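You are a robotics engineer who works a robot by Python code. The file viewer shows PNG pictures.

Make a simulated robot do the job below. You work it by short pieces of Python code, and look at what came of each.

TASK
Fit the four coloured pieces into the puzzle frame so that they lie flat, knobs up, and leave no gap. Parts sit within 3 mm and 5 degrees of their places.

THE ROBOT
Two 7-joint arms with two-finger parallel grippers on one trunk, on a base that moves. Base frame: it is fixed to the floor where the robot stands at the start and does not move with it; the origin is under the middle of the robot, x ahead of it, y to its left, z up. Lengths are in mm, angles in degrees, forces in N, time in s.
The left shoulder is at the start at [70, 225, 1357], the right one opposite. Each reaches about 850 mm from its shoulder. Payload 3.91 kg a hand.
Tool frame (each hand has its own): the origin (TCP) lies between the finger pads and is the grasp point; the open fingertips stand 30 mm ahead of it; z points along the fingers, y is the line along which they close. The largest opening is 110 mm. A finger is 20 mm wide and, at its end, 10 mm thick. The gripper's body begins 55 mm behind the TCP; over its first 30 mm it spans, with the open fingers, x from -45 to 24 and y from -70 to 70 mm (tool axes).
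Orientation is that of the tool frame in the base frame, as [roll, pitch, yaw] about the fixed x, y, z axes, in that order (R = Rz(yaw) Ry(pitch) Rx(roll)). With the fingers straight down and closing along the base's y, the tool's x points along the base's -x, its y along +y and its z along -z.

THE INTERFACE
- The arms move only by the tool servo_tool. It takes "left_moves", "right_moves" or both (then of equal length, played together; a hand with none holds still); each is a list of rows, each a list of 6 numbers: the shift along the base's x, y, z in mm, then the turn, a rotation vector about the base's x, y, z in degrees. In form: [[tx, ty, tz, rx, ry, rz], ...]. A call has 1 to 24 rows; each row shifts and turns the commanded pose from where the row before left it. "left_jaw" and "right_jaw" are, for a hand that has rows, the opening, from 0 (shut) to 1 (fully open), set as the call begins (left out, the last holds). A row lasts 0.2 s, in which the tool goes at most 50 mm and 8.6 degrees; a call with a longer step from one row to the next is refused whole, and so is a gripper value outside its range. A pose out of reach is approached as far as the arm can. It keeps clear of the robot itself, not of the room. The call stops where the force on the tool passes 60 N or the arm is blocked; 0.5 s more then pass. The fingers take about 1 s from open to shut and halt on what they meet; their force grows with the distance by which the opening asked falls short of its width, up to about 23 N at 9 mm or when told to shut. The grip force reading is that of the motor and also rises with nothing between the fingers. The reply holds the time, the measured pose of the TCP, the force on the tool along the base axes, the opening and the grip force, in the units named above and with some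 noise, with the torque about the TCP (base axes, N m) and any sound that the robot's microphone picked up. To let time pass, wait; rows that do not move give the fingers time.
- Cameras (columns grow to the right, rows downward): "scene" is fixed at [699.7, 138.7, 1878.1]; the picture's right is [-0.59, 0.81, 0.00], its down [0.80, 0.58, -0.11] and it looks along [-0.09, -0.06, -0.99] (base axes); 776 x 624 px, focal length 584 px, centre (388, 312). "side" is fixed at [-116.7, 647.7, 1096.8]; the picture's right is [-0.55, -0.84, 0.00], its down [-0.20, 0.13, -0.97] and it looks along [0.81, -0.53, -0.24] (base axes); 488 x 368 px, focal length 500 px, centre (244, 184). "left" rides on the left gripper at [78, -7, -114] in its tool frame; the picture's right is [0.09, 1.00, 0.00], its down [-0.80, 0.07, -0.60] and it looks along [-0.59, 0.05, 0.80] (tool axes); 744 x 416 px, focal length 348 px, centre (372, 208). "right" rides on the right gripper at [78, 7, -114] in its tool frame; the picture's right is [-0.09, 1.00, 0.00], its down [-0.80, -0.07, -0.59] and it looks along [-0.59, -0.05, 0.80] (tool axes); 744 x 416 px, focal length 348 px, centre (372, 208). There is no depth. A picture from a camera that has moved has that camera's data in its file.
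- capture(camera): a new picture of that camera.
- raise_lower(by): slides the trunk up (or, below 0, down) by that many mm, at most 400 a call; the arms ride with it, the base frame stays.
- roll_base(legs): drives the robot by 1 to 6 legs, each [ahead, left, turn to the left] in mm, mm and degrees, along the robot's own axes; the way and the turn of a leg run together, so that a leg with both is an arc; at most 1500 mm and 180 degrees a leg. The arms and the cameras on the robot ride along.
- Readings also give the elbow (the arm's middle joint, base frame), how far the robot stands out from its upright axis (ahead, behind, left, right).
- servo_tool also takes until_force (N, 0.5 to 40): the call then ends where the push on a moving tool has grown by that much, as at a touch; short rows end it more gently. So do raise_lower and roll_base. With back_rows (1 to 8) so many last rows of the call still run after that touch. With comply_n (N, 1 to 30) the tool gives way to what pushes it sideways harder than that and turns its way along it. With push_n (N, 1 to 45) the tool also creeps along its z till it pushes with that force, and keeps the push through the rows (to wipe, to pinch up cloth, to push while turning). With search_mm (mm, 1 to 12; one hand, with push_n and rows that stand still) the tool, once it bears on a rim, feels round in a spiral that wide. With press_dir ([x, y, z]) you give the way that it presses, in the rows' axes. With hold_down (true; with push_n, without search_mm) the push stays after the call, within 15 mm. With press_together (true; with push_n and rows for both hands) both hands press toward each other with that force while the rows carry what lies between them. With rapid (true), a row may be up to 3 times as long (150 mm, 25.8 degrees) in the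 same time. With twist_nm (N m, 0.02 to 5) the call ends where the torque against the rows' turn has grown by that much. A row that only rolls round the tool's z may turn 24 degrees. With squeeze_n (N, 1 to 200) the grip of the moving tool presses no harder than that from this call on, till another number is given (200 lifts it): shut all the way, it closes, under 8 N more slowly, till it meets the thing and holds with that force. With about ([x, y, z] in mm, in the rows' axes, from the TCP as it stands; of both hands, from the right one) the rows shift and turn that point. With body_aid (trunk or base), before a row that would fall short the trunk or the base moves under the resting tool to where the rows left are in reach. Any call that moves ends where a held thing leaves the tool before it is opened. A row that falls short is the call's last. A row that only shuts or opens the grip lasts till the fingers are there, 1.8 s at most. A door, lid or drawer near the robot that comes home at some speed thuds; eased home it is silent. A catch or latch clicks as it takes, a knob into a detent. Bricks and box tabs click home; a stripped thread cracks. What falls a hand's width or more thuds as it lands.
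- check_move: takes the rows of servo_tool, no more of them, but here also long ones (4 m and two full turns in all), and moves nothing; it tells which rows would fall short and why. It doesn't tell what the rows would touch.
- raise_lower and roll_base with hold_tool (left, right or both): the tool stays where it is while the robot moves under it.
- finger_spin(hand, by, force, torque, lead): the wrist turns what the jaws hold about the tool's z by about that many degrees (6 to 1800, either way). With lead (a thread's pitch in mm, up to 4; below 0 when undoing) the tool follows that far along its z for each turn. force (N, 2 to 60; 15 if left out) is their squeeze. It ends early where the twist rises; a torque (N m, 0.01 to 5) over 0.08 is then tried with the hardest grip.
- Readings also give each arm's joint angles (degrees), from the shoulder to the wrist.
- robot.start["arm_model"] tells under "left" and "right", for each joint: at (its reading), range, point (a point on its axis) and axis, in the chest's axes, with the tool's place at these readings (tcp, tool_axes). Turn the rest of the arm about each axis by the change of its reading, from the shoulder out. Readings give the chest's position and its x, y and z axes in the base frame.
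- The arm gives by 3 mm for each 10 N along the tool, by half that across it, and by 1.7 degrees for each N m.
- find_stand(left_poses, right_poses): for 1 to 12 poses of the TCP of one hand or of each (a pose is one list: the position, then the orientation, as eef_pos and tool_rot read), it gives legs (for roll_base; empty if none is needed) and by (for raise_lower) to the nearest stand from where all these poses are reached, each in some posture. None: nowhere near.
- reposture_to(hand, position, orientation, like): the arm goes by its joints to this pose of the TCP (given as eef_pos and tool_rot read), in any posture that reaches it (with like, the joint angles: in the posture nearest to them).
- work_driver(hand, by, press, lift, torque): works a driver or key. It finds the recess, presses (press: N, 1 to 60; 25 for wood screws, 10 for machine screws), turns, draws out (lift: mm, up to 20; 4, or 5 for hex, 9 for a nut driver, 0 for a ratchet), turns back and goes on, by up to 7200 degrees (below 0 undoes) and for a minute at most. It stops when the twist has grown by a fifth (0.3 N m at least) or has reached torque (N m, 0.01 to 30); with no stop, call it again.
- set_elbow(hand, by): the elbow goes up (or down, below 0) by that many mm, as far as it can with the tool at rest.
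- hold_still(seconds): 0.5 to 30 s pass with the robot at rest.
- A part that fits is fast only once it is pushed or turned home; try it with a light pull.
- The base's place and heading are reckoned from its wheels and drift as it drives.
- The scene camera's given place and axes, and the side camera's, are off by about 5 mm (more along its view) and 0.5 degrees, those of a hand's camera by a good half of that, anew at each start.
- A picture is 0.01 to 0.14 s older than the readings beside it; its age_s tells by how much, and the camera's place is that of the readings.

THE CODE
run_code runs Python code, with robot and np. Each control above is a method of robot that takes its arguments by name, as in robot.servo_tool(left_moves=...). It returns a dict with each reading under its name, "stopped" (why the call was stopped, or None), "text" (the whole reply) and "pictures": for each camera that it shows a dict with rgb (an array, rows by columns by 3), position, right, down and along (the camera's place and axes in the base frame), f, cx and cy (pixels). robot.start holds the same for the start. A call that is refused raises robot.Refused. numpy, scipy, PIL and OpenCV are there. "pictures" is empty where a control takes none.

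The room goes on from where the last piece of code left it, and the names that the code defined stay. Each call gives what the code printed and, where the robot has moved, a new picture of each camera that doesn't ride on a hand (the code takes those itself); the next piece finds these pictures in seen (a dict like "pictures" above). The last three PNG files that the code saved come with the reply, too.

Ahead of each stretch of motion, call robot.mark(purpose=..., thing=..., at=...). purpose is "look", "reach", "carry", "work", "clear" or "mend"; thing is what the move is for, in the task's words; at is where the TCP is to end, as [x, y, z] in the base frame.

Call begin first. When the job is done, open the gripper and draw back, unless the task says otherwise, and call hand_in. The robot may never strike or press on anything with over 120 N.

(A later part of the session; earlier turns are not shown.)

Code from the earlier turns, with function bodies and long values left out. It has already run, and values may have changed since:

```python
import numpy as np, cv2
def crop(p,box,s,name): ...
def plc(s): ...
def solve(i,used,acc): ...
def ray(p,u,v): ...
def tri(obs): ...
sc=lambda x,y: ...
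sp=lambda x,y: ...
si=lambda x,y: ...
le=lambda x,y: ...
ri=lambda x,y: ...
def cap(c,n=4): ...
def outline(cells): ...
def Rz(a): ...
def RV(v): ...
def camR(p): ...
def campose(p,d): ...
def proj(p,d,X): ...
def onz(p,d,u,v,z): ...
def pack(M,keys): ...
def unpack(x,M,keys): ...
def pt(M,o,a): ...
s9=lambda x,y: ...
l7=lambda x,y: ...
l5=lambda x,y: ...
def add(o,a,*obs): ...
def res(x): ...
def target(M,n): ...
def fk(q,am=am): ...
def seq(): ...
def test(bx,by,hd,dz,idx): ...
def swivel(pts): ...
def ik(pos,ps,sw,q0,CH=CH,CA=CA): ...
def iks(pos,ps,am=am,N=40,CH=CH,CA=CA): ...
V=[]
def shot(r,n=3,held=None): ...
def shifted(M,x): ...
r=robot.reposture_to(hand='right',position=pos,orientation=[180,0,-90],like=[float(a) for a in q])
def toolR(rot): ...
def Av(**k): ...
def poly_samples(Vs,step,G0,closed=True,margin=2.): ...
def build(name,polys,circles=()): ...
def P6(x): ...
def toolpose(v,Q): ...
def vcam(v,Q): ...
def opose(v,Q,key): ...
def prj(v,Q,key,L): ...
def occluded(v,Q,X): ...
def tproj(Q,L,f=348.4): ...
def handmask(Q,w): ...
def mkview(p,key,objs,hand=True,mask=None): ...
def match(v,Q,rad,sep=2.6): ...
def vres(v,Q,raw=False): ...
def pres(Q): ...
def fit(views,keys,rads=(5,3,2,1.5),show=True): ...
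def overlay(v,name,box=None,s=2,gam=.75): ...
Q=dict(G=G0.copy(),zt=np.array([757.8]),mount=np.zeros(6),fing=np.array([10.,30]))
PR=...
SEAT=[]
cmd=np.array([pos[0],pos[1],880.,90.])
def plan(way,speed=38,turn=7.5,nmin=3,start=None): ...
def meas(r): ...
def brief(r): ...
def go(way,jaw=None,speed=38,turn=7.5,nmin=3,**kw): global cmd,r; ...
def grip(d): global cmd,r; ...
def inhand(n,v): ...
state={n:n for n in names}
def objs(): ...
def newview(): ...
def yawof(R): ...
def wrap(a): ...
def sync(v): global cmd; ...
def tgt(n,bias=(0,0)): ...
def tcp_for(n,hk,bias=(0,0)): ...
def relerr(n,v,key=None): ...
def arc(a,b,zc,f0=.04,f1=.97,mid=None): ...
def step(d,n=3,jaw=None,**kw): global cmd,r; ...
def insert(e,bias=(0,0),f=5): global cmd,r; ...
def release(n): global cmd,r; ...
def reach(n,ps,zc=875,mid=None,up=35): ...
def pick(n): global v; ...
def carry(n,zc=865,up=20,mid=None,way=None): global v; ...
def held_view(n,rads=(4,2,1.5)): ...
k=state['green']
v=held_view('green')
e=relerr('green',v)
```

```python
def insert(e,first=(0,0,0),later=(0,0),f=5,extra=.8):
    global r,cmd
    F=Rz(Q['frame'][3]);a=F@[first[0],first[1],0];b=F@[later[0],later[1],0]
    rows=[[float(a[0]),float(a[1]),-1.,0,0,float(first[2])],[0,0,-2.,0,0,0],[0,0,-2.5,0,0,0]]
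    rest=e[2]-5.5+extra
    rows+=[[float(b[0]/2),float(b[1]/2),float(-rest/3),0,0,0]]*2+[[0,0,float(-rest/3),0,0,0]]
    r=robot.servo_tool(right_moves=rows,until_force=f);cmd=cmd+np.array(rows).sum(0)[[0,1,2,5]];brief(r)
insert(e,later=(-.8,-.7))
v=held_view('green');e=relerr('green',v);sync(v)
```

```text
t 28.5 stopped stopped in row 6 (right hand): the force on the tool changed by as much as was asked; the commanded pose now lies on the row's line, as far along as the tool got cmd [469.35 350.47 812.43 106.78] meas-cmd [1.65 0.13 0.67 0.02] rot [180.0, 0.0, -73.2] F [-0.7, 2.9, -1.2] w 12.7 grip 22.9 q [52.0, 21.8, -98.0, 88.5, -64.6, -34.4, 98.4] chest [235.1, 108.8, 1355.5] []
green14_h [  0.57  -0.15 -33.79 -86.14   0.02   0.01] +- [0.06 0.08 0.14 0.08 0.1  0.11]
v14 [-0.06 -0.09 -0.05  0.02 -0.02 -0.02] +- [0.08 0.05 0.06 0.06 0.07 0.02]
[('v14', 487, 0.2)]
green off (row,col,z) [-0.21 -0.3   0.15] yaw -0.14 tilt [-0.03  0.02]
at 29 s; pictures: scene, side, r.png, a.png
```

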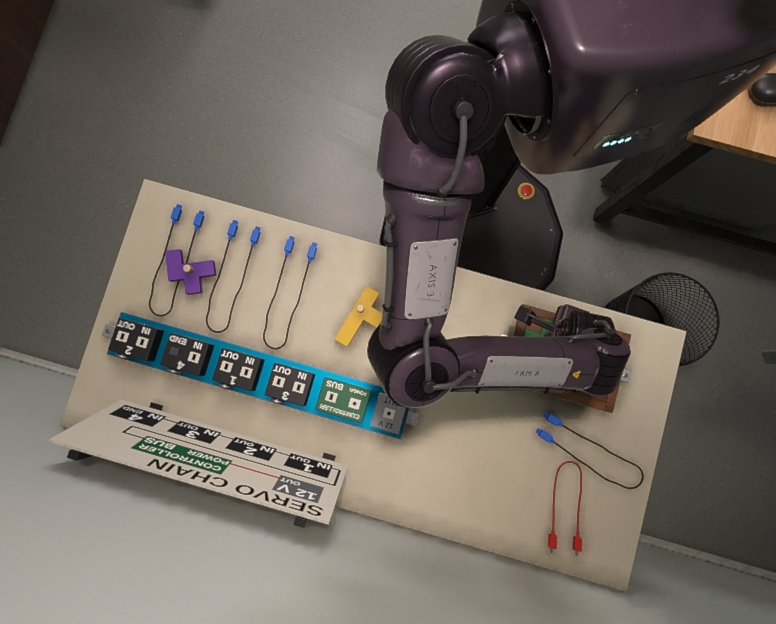

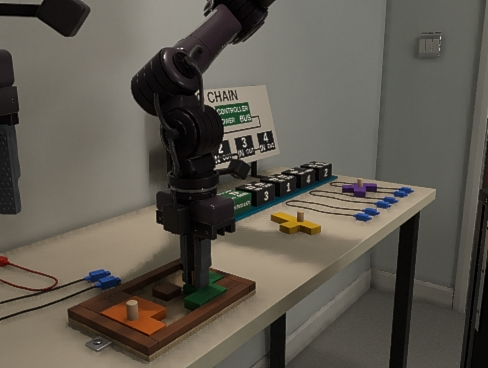

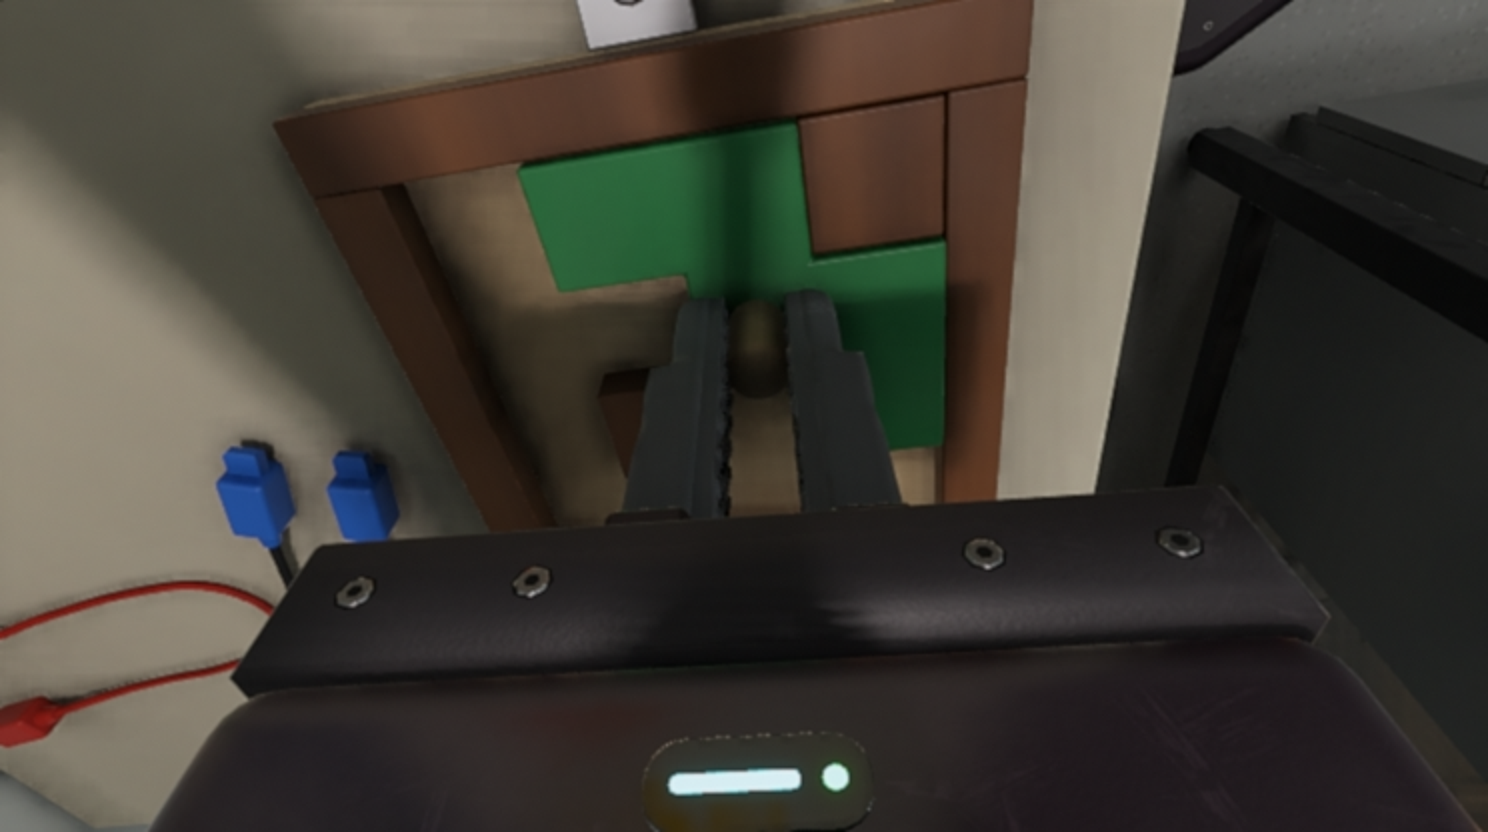

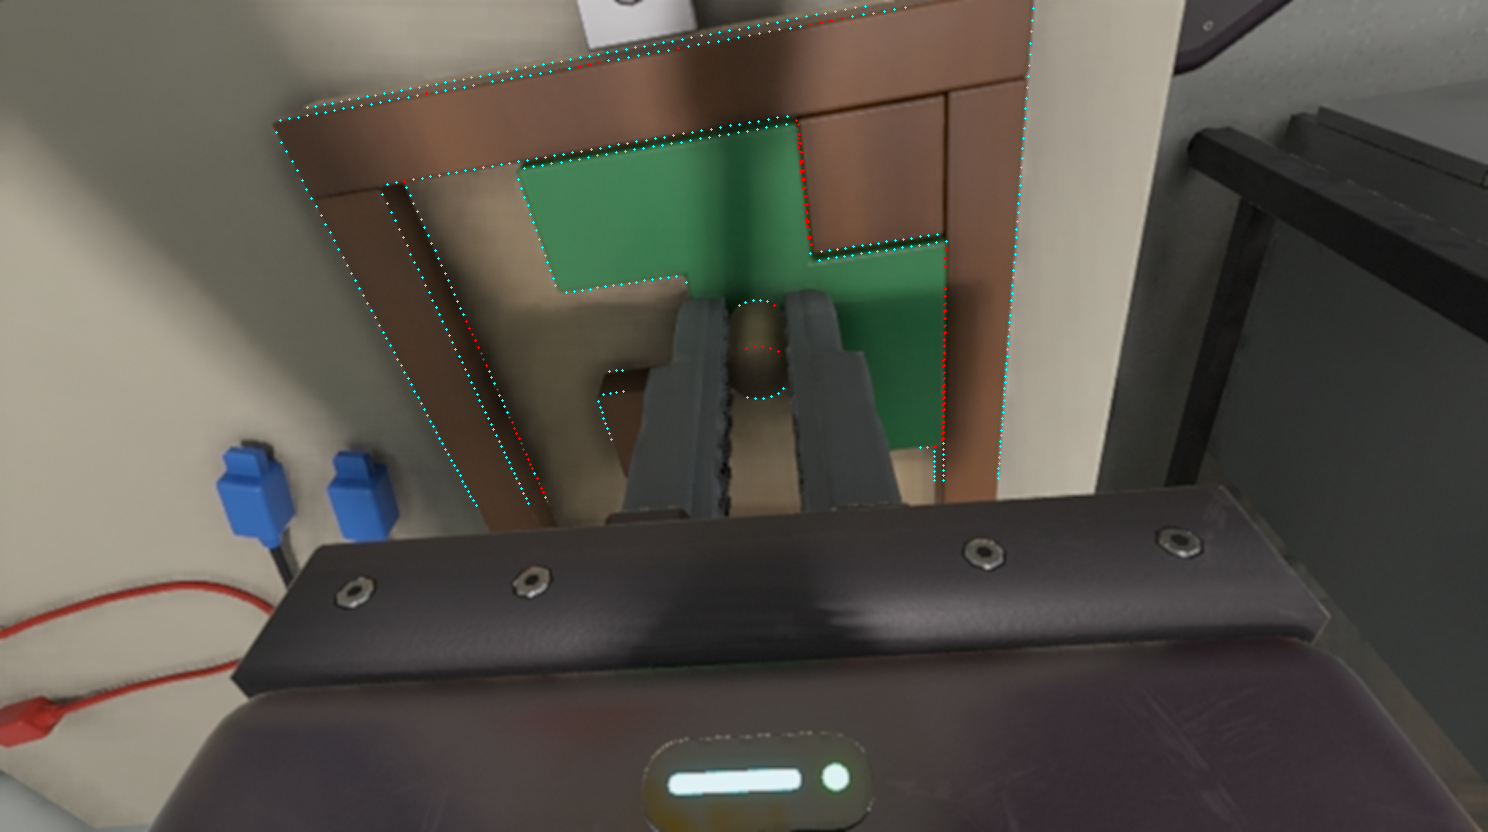

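```python
def release(n,up=0.):
    global r,cmd
    t,R=opose(v,Q,state[n]);k=n+'_p';Q[k]=np.r_[t,yawof(R),0,0];SEAT.append(k);state[n]=k
    sync(v)
    robot.mark(purpose='clear',thing=n+' piece',at=[float(cmd[0]),float(cmd[1]),float(cmd[2]+up)])
    r=robot.servo_tool(right_moves=[[0,0,up,0,0,0]]+[[0]*6]*2,right_jaw=.33);cmd[2]+=up;brief(r)
    w=newview();fit([w],[k,w['key']],(4,2,1.5));relerr(n,w);sync(w);return w
v=release('green')
v=reach('yellow',60,zc=868)
```

```text
t 29.7 stopped None cmd [469.75 350.23 813.43 106.73] meas-cmd [ 0.85 -1.33 -0.23 -0.03] rot [180.0, 0.0, -73.3] F [1.1, 0.5, 2.5] w 36.7 grip 0.0 q [52.0, 21.8, -98.1, 88.5, -64.6, -34.4, 98.3] chest [236.5, 107.3, 1355.8] ['left_mean force: [0.11, 0.13, 0.16]', 'right_mean force: [0.11, 1.1, 1.3]']
green_p [469.84 350.85 779.48  20.48  -0.     0.  ] +- [0.06 0.05 0.05 0.06 0.02 0.02]
v15 [-0.08 -0.29  0.34  0.01 -0.02 -0.04] +- [0.07 0.04 0.06 0.05 0.06 0.02]
[('v15', 521, 0.21)]
green off (row,col,z) [-0.14 -0.3  -0.01] yaw -0.25 tilt [0. 0.]
every row is in reach
t 32.8 stopped None cmd [626.63  31.3  839.68  60.  ] meas-cmd [-0.33 -0.7   0.12  0.1 ] rot [-180.0, -0.3, -119.9] F [-0.4, -0.5, 1.2] w 36.9 grip 0.0 q [34.6, 88.8, -101.9, 119.8, -26.0, -28.3, 97.0] chest [237.6, 105.6, 1355.6] []
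yellow [626.82  31.72 771.19   5.9    0.     0.  ] +- [0.3  0.29 0.05 0.07 0.02 0.02]
v16 [ 0.15 -0.13  0.29  0.02 -0.02  0.  ] +- [0.29 0.31 0.2  0.03 0.06 0.04]
[('v16', 342, 0.21)]
at 33 s; pictures: scene, side, r.png, a.png
```

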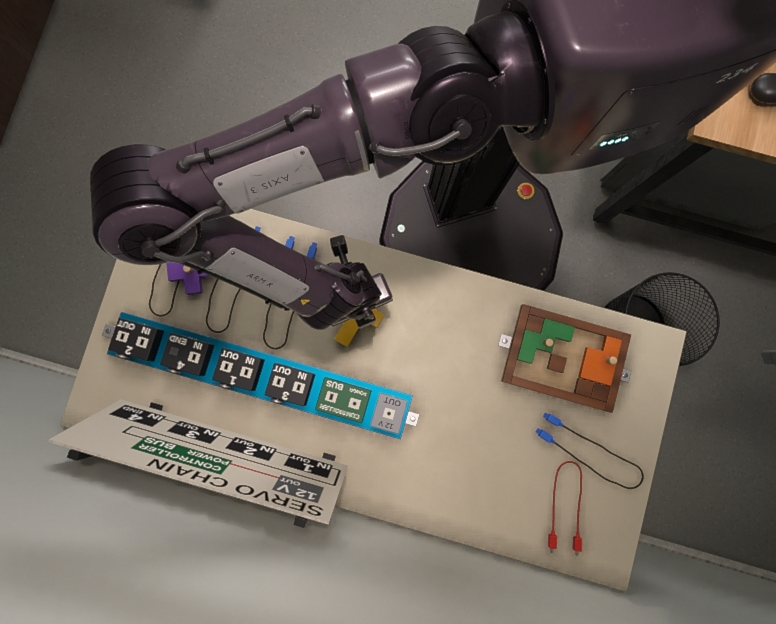

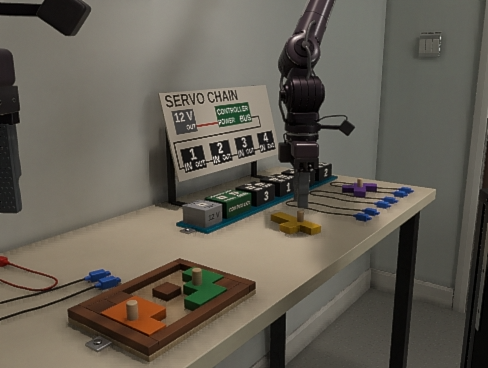

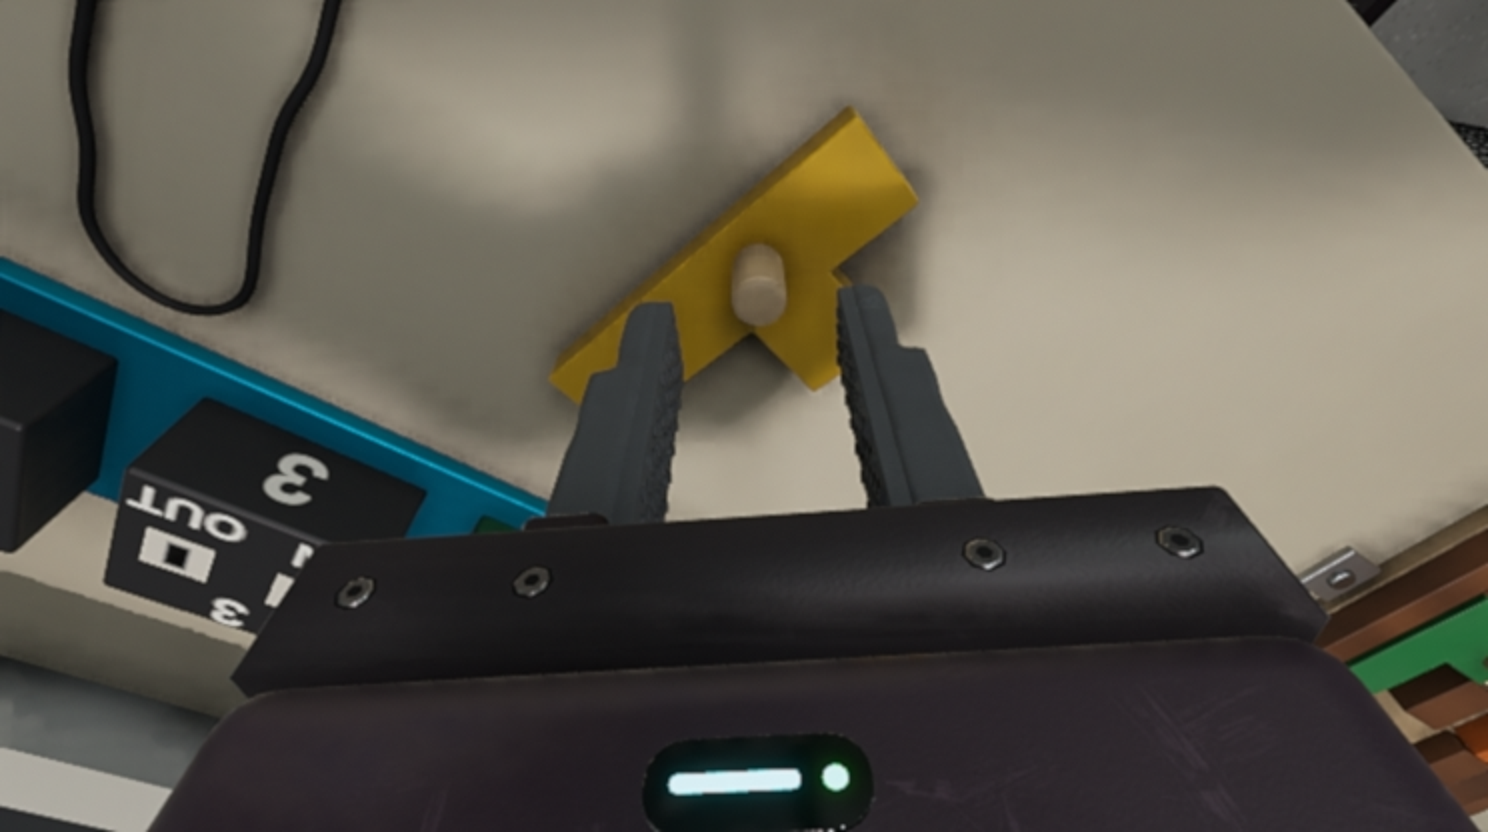

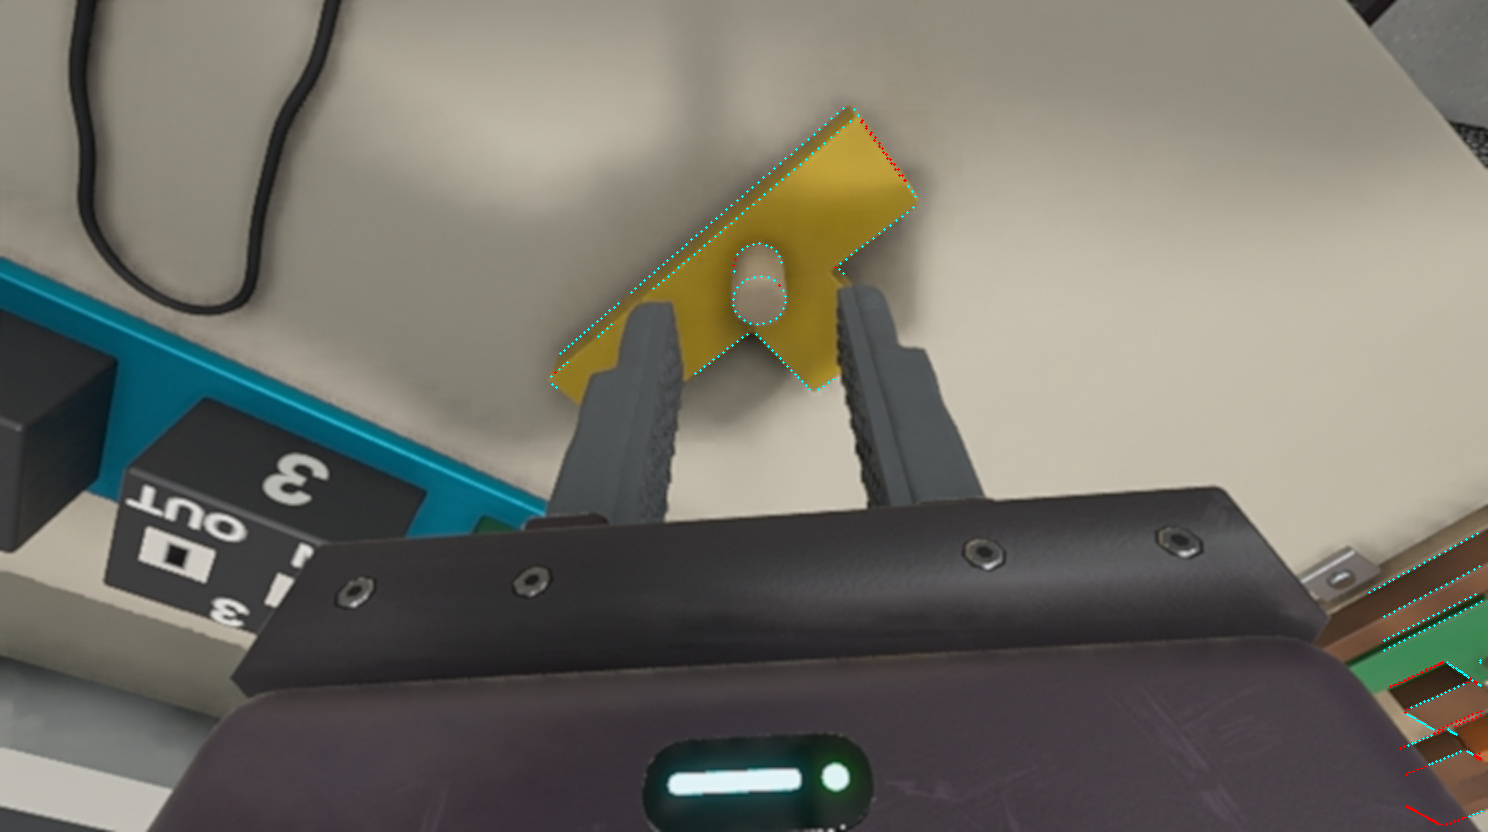

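```python
pick('yellow')
```

```text
t 33.9 stopped None cmd [626.82  31.72 804.69  60.04] meas-cmd [0.68 1.68 1.01 0.06] rot [-180.0, -0.2, -119.9] F [-1.0, -1.0, 3.8] w 36.9 grip 0.0 q [32.4, 82.3, -102.7, 113.2, -22.5, -28.2, 96.6] chest [237.4, 105.4, 1355.7] []
v17 [-1.55  0.73 -0.39 -0.08 -0.04 -0.06] +- [0.09 0.06 0.17 0.04 0.06 0.03]
[('v17', 231, 0.25)]
left to go [ 1.72 -2.03 -0.4 ]
t 35.3 stopped None cmd [626.82  31.72 805.08  60.03] meas-cmd [ 2.68 -0.22  0.72  0.07] rot [179.9, -0.2, -119.9] F [0.3, -1.1, 1.4] w 13.0 grip 23.1 q [32.3, 82.7, -102.7, 113.1, -22.3, -27.7, 96.2] chest [237.5, 105.3, 1355.7] ['left_mean force: [-0.13, -0.08, 0.32]', 'right_mean force: [0.04, 0.1, 0.05]']
yellow0_h [  0.72  -0.4  -34.69 -54.22   0.63  -1.12] +- [0.14 0.09 0.26 0.08 0.19 0.19]
v18 [-0.23 -0.08 -0.17 -0.05 -0.01  0.05] +- [0.3  0.37 0.27 0.05 0.07 0.05]
[('v18', 234, 0.21)]
at 35 s; pictures: scene, side, r.png, a.png
```

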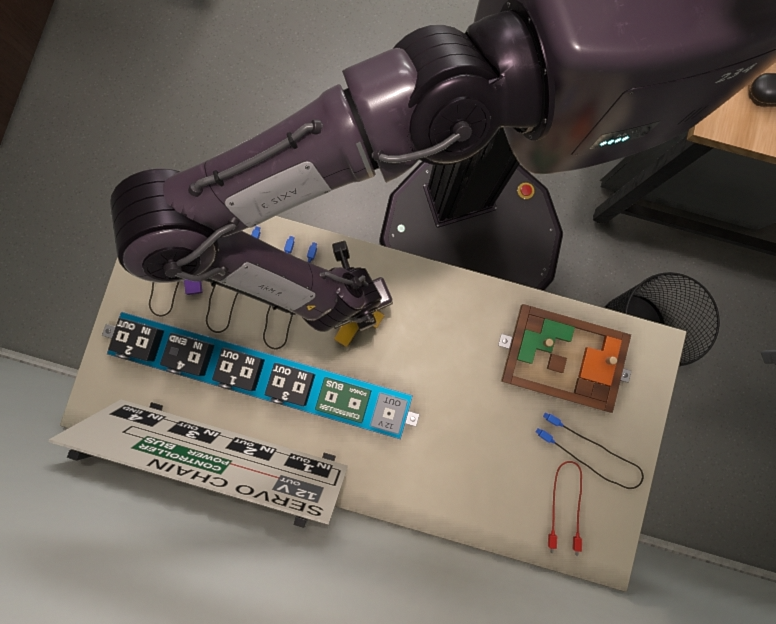

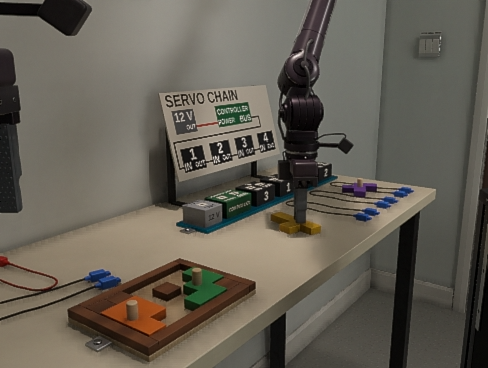

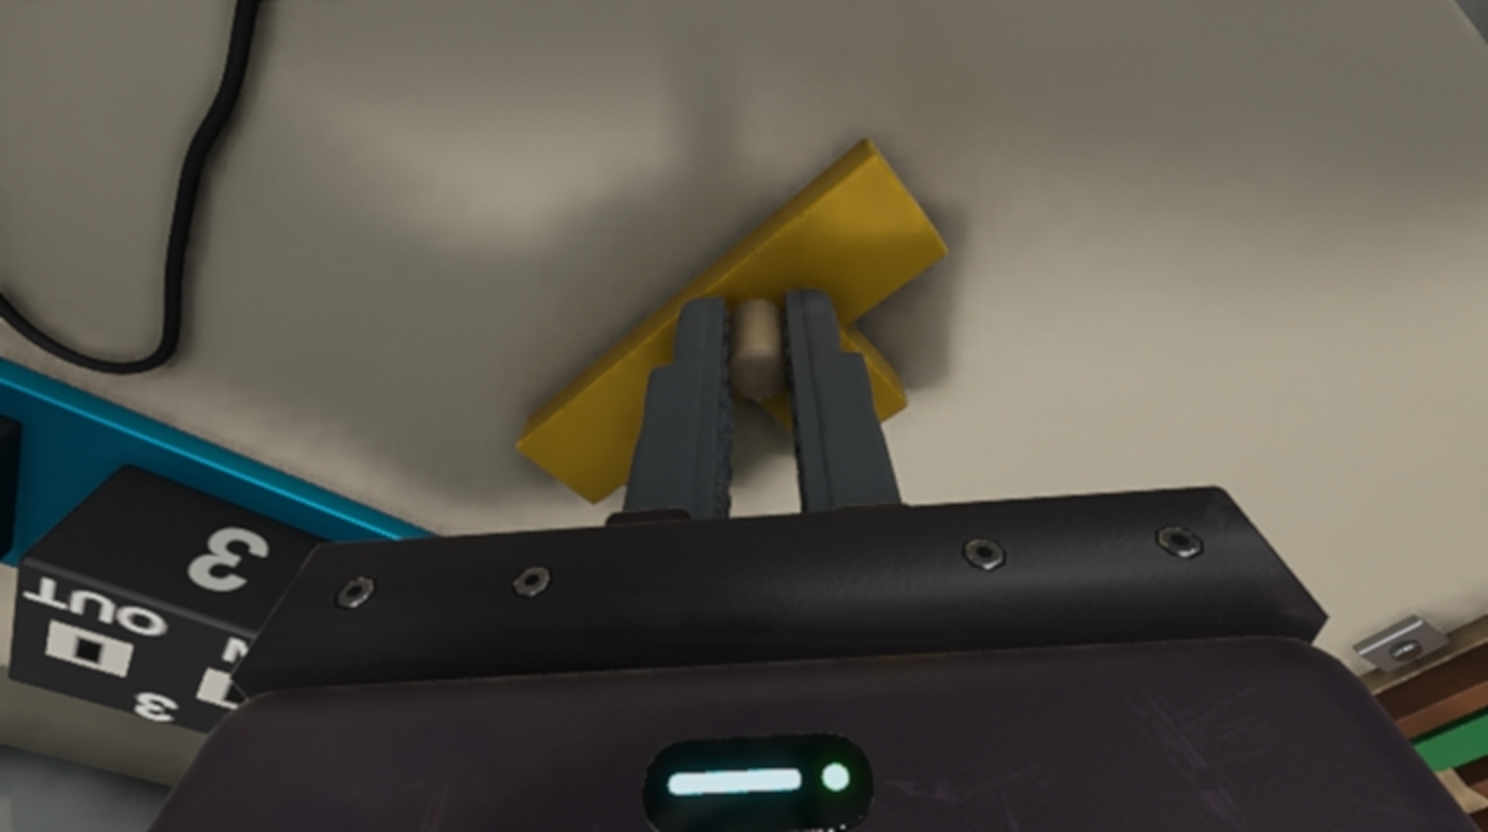

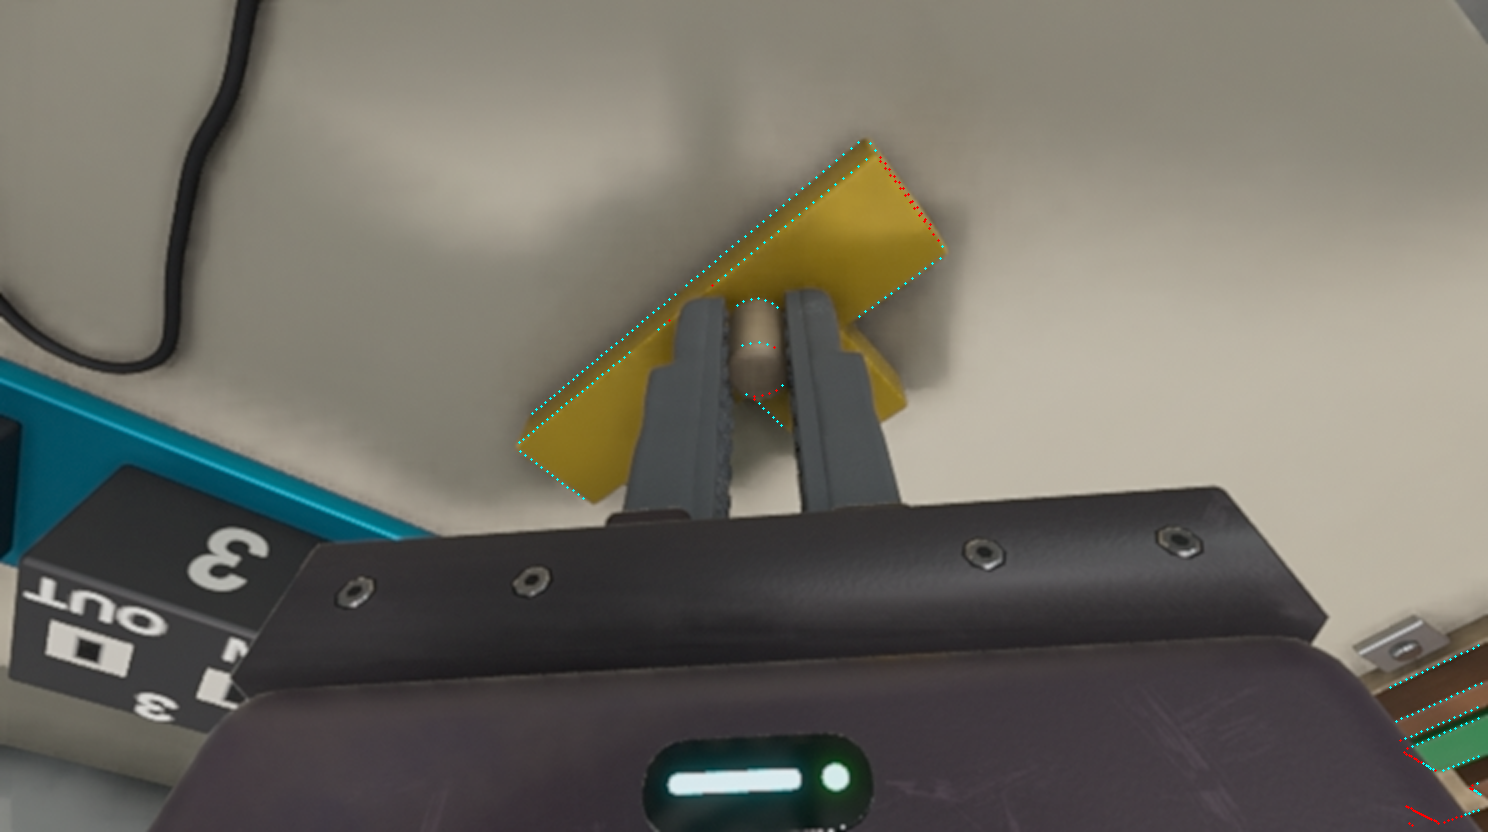

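```python
_hm=handmask
def handmask(Q,w):
    m=np.zeros((416,744),np.uint8)
    pl=[[(146,832),(248,700),(232,678),(318,546),(1218,486),(1327,615),(1315,640),(1487,832)]]
    if w<16: pl+=[[(722,296),(692,297),(680,308),(672,364),(650,368),(636,440),(622,512),(606,515),(606,530),(732,525),(732,360)],[(786,291),(820,288),(832,298),(841,350),(864,352),(884,430),(902,505),(902,515),(802,515),(788,360)]]
    elif w<40: pl+=[[(672,302),(640,303),(628,316),(617,370),(592,374),(572,440),(550,512),(526,520),(526,535),(668,528),(684,370)],[(838,288),(870,284),(884,295),(900,345),(924,348),(950,415),(984,497),(984,510),(870,512),(838,355)]]
    else: return _hm(Q,w)
    for a in pl: cv2.fillPoly(m,[(np.array(a)/2).round().astype(np.int32)],1)
    return cv2.dilate(m,np.ones((7,7),np.uint8))
v['mask']=handmask(Q,13);k='yellow0_h';PR[k]=(np.r_[Q[k][0],-.1,-34.3,Q[k][3],0,0],np.array([2,.15,.6,5,.1,.15]));fit([v],[k,v['key']],(3,2,1.5));sync(v)
e=carry('yellow',870)
```

```text
yellow0_h [  0.51  -0.14 -34.33 -54.2    0.05  -0.29] +- [0.09 0.06 0.17 0.06 0.08 0.11]
v18 [-0.27 -0.05 -0.14 -0.07 -0.01  0.05] +- [0.32 0.37 0.29 0.05 0.07 0.05]
[('v18', 261, 0.25)]
every row is in reach [526.51 372.17 813.83 164.93]
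t 39.7 stopped None cmd [526.51 372.17 833.83 164.93] meas-cmd [-1.61 -0.57 -1.83 -0.23] rot [-180.0, 0.1, -15.3] F [0.2, -0.8, -0.9] w 13.0 grip 22.6 q [58.9, 25.1, -99.5, 86.8, -64.4, -26.7, 37.1] chest [235.9, 107.6, 1356.7] []
yellow19_h [  0.47  -0.19 -34.01 -54.24  -0.08   0.15] +- [0.09 0.07 0.15 0.06 0.09 0.1 ]
v19 [-0.77 -0.45 -0.54  0.35 -0.26 -0.01] +- [0.07 0.06 0.13 0.05 0.07 0.02]
[('v19', 491, 0.3)]
yellow off (row,col,z) [-1.77 -0.41 17.93] yaw -0.29 tilt [-0.48 -0.21]
at 40 s; pictures: scene, side, r.png, a.png
```

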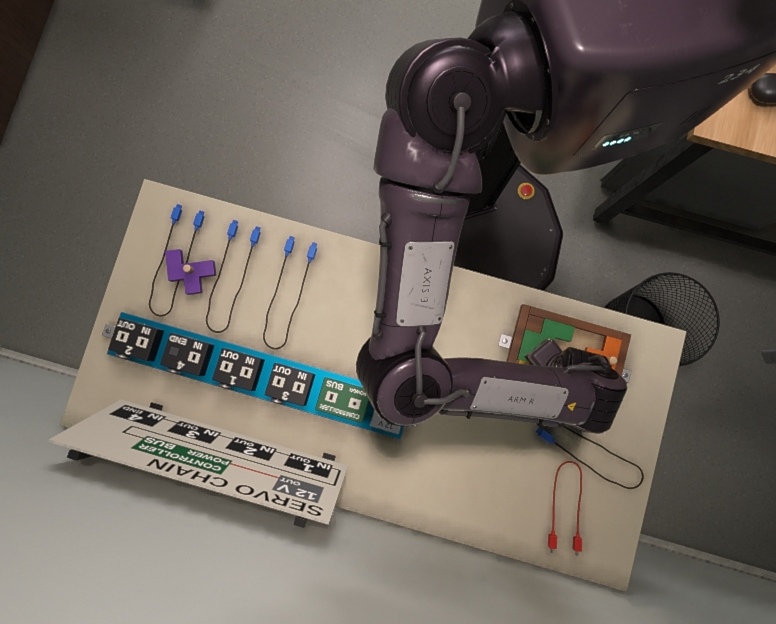

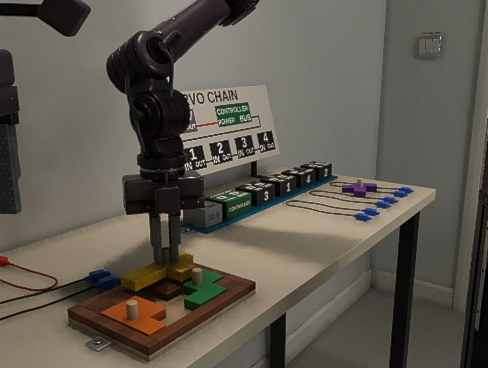

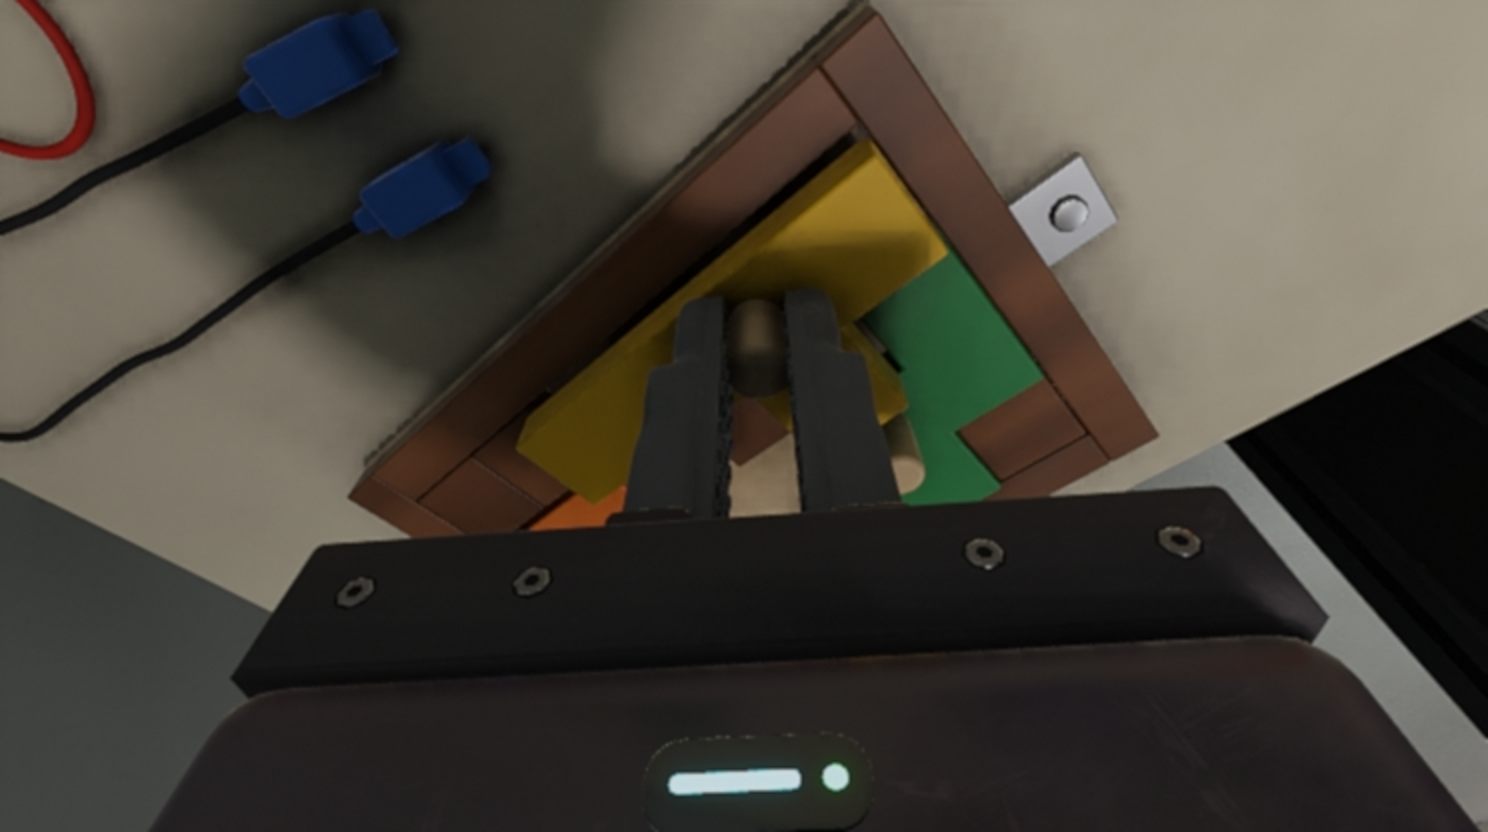

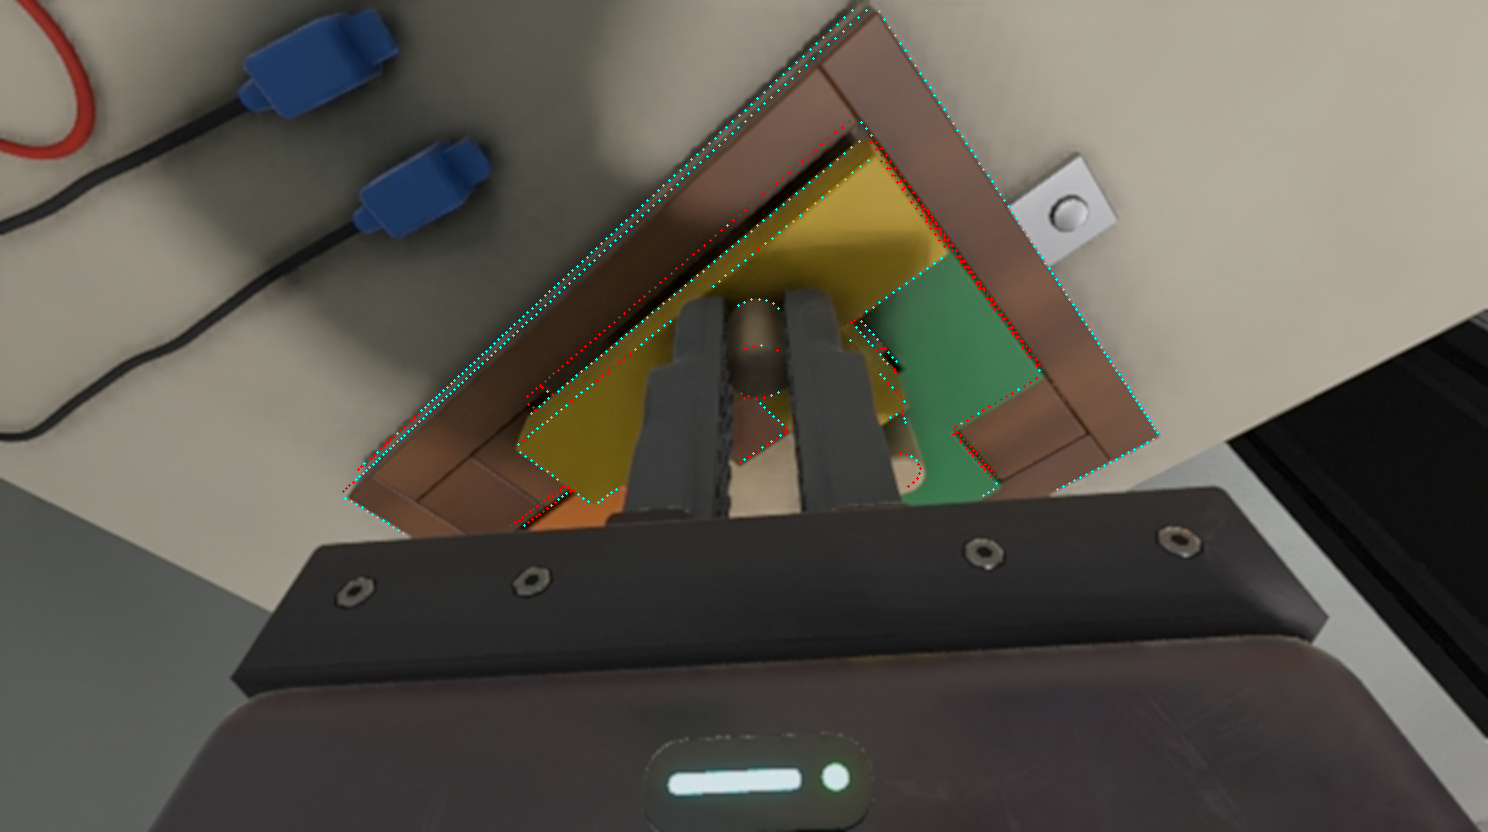

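```python
_match=match
def match(v,Q,rad,sep=2.6):
    _match(v,Q,rad,sep);ex=list(v.get('excl',()))+(list(v.get('excl_coarse',())) if rad>1.6 else [])
    if ex:
        m=[]
        for key,A,uv,n,w,I in v['m']:
            ok=~np.isin(I,ex) if key=='frame' else np.ones(len(I),bool)
            if ok.any(): m.append((key,A[ok],uv[ok],n[ok],w[ok],I[ok]))
        v['m']=m
v['excl']=[300,301,302,303];v['excl_coarse']=[1];Q[v['key']]=np.zeros(6)
fit([v],[state['yellow'],v['key']],(5,4,2,1.5,1.2));e=relerr('yellow',v);sync(v)
overlay(v,'a.png',(160,0,600,280),4)
```

```text
yellow19_h [  0.46  -0.19 -34.03 -54.24  -0.06   0.11] +- [0.09 0.07 0.15 0.06 0.09 0.11]
v19 [ 1.3   0.52  0.14  0.08 -0.01 -0.04] +- [0.07 0.07 0.13 0.04 0.07 0.03]
[('v19', 476, 0.26)]
yellow off (row,col,z) [ 0.22 -0.37 18.6 ] yaw -0.33 tilt [-0.1  -0.06]
at 40 s; pictures: a.png
```

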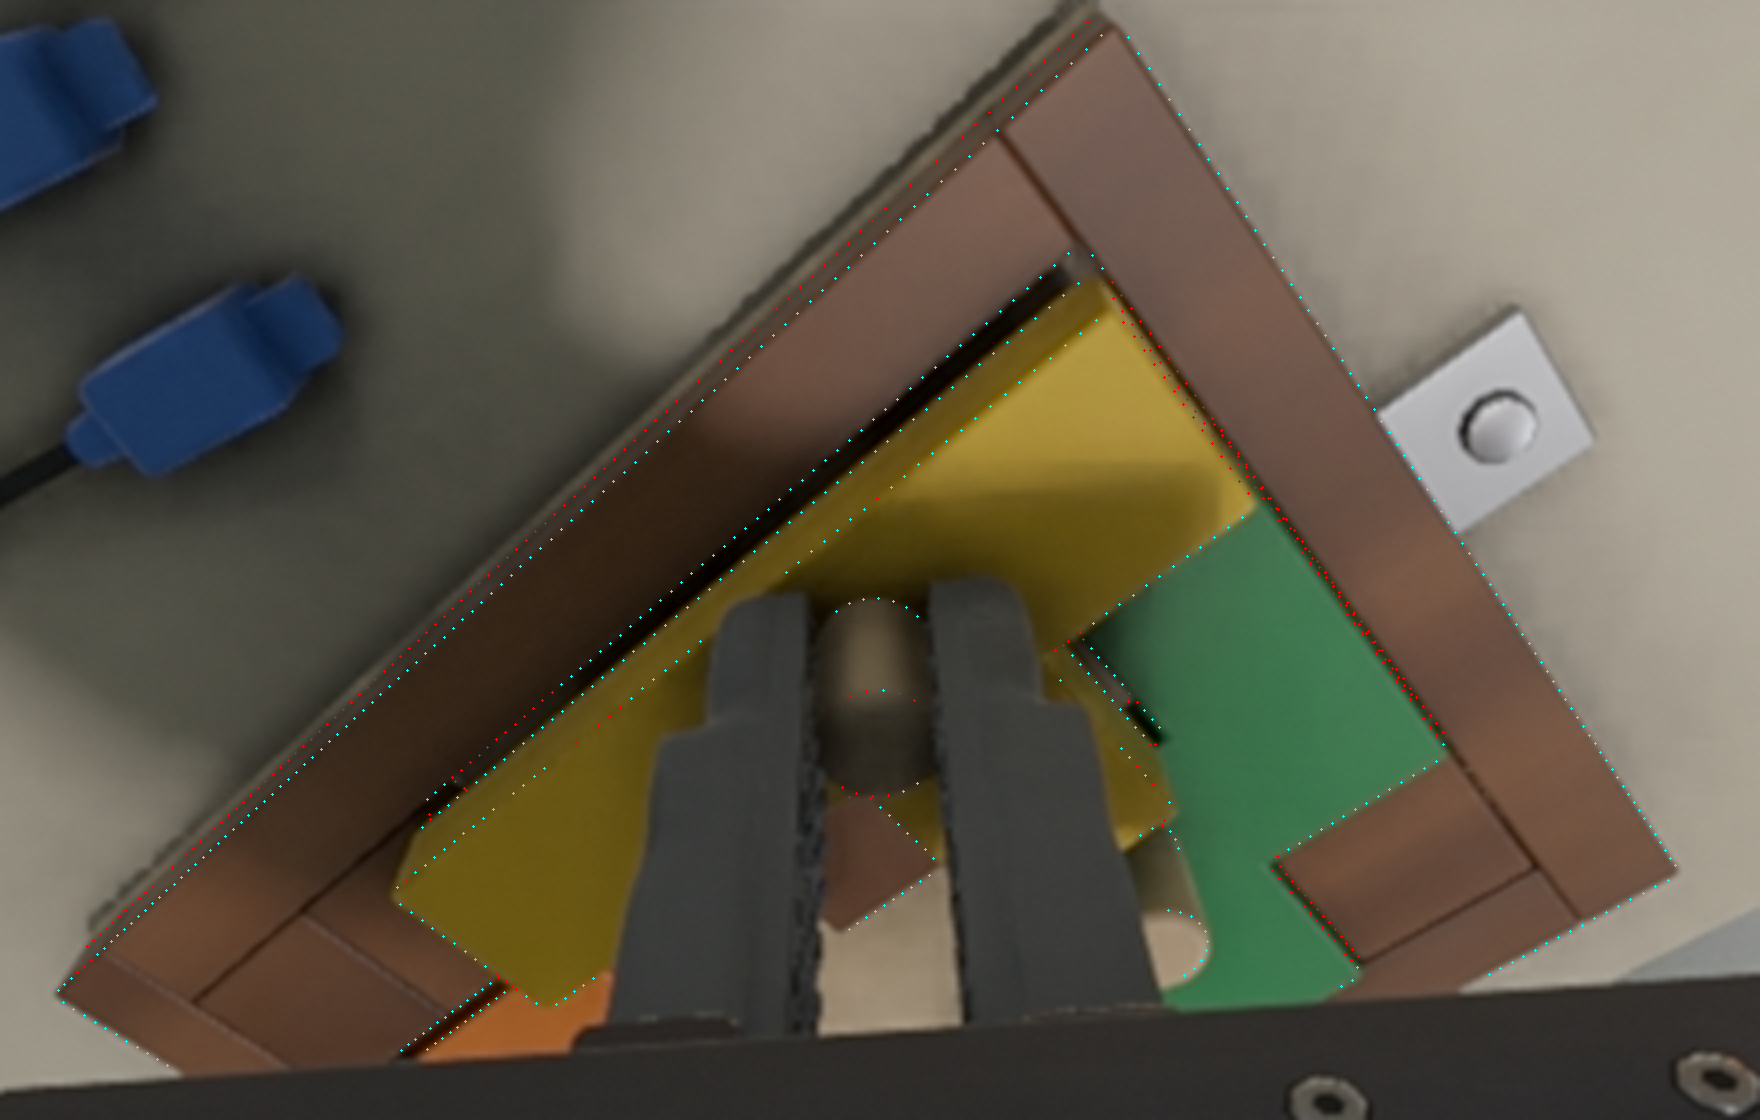

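```python
def held_view(n,rads=(4,2,1.5,1.2),exc=(1,)):
    old=state[n];k='%s%d_h'%(n,len(V));Q[k]=Q[old].copy();PR[k]=(np.r_[Q[old][:4],0,0],np.array([1,.2,.2,5,.1,.12]));state[n]=k
    v=newview();v['excl']=[300,301,302,303];v['excl_coarse']=exc
    PR[v['key']]=(np.zeros(6),np.array([.8]*3+[.08]*3));fit([v],[k,v['key']],rads);overlay(v,'a.png',(140,0,620,280),3);return v
step([-e[0],-e[1],15.5-e[2],-e[3]],2)
v=held_view('yellow');e=relerr('yellow',v);sync(v)
```

```text
t 40.4 stopped None cmd [526.46 372.07 829.02 164.97] meas-cmd [-0.26 -1.37 -1.32  0.23] rot [180.0, 0.2, -14.8] F [-1.0, 0.2, -1.5] w 13.0 grip 22.9 q [58.7, 24.8, -99.8, 86.0, -63.9, -26.5, 36.1] chest [235.9, 107.6, 1356.7] []
yellow20_h [  0.32  -0.15 -33.79 -54.23  -0.04   0.12] +- [0.09 0.06 0.14 0.06 0.09 0.1 ]
v20 [ 0.83  0.96  0.16  0.07 -0.04 -0.08] +- [0.07 0.07 0.14 0.04 0.07 0.03]
[('v20', 459, 0.22)]
yellow off (row,col,z) [ 0.55 -0.16 14.93] yaw 0.16 tilt [-0.   -0.03]
at 40 s; pictures: scene, side, r.png, a.png
```

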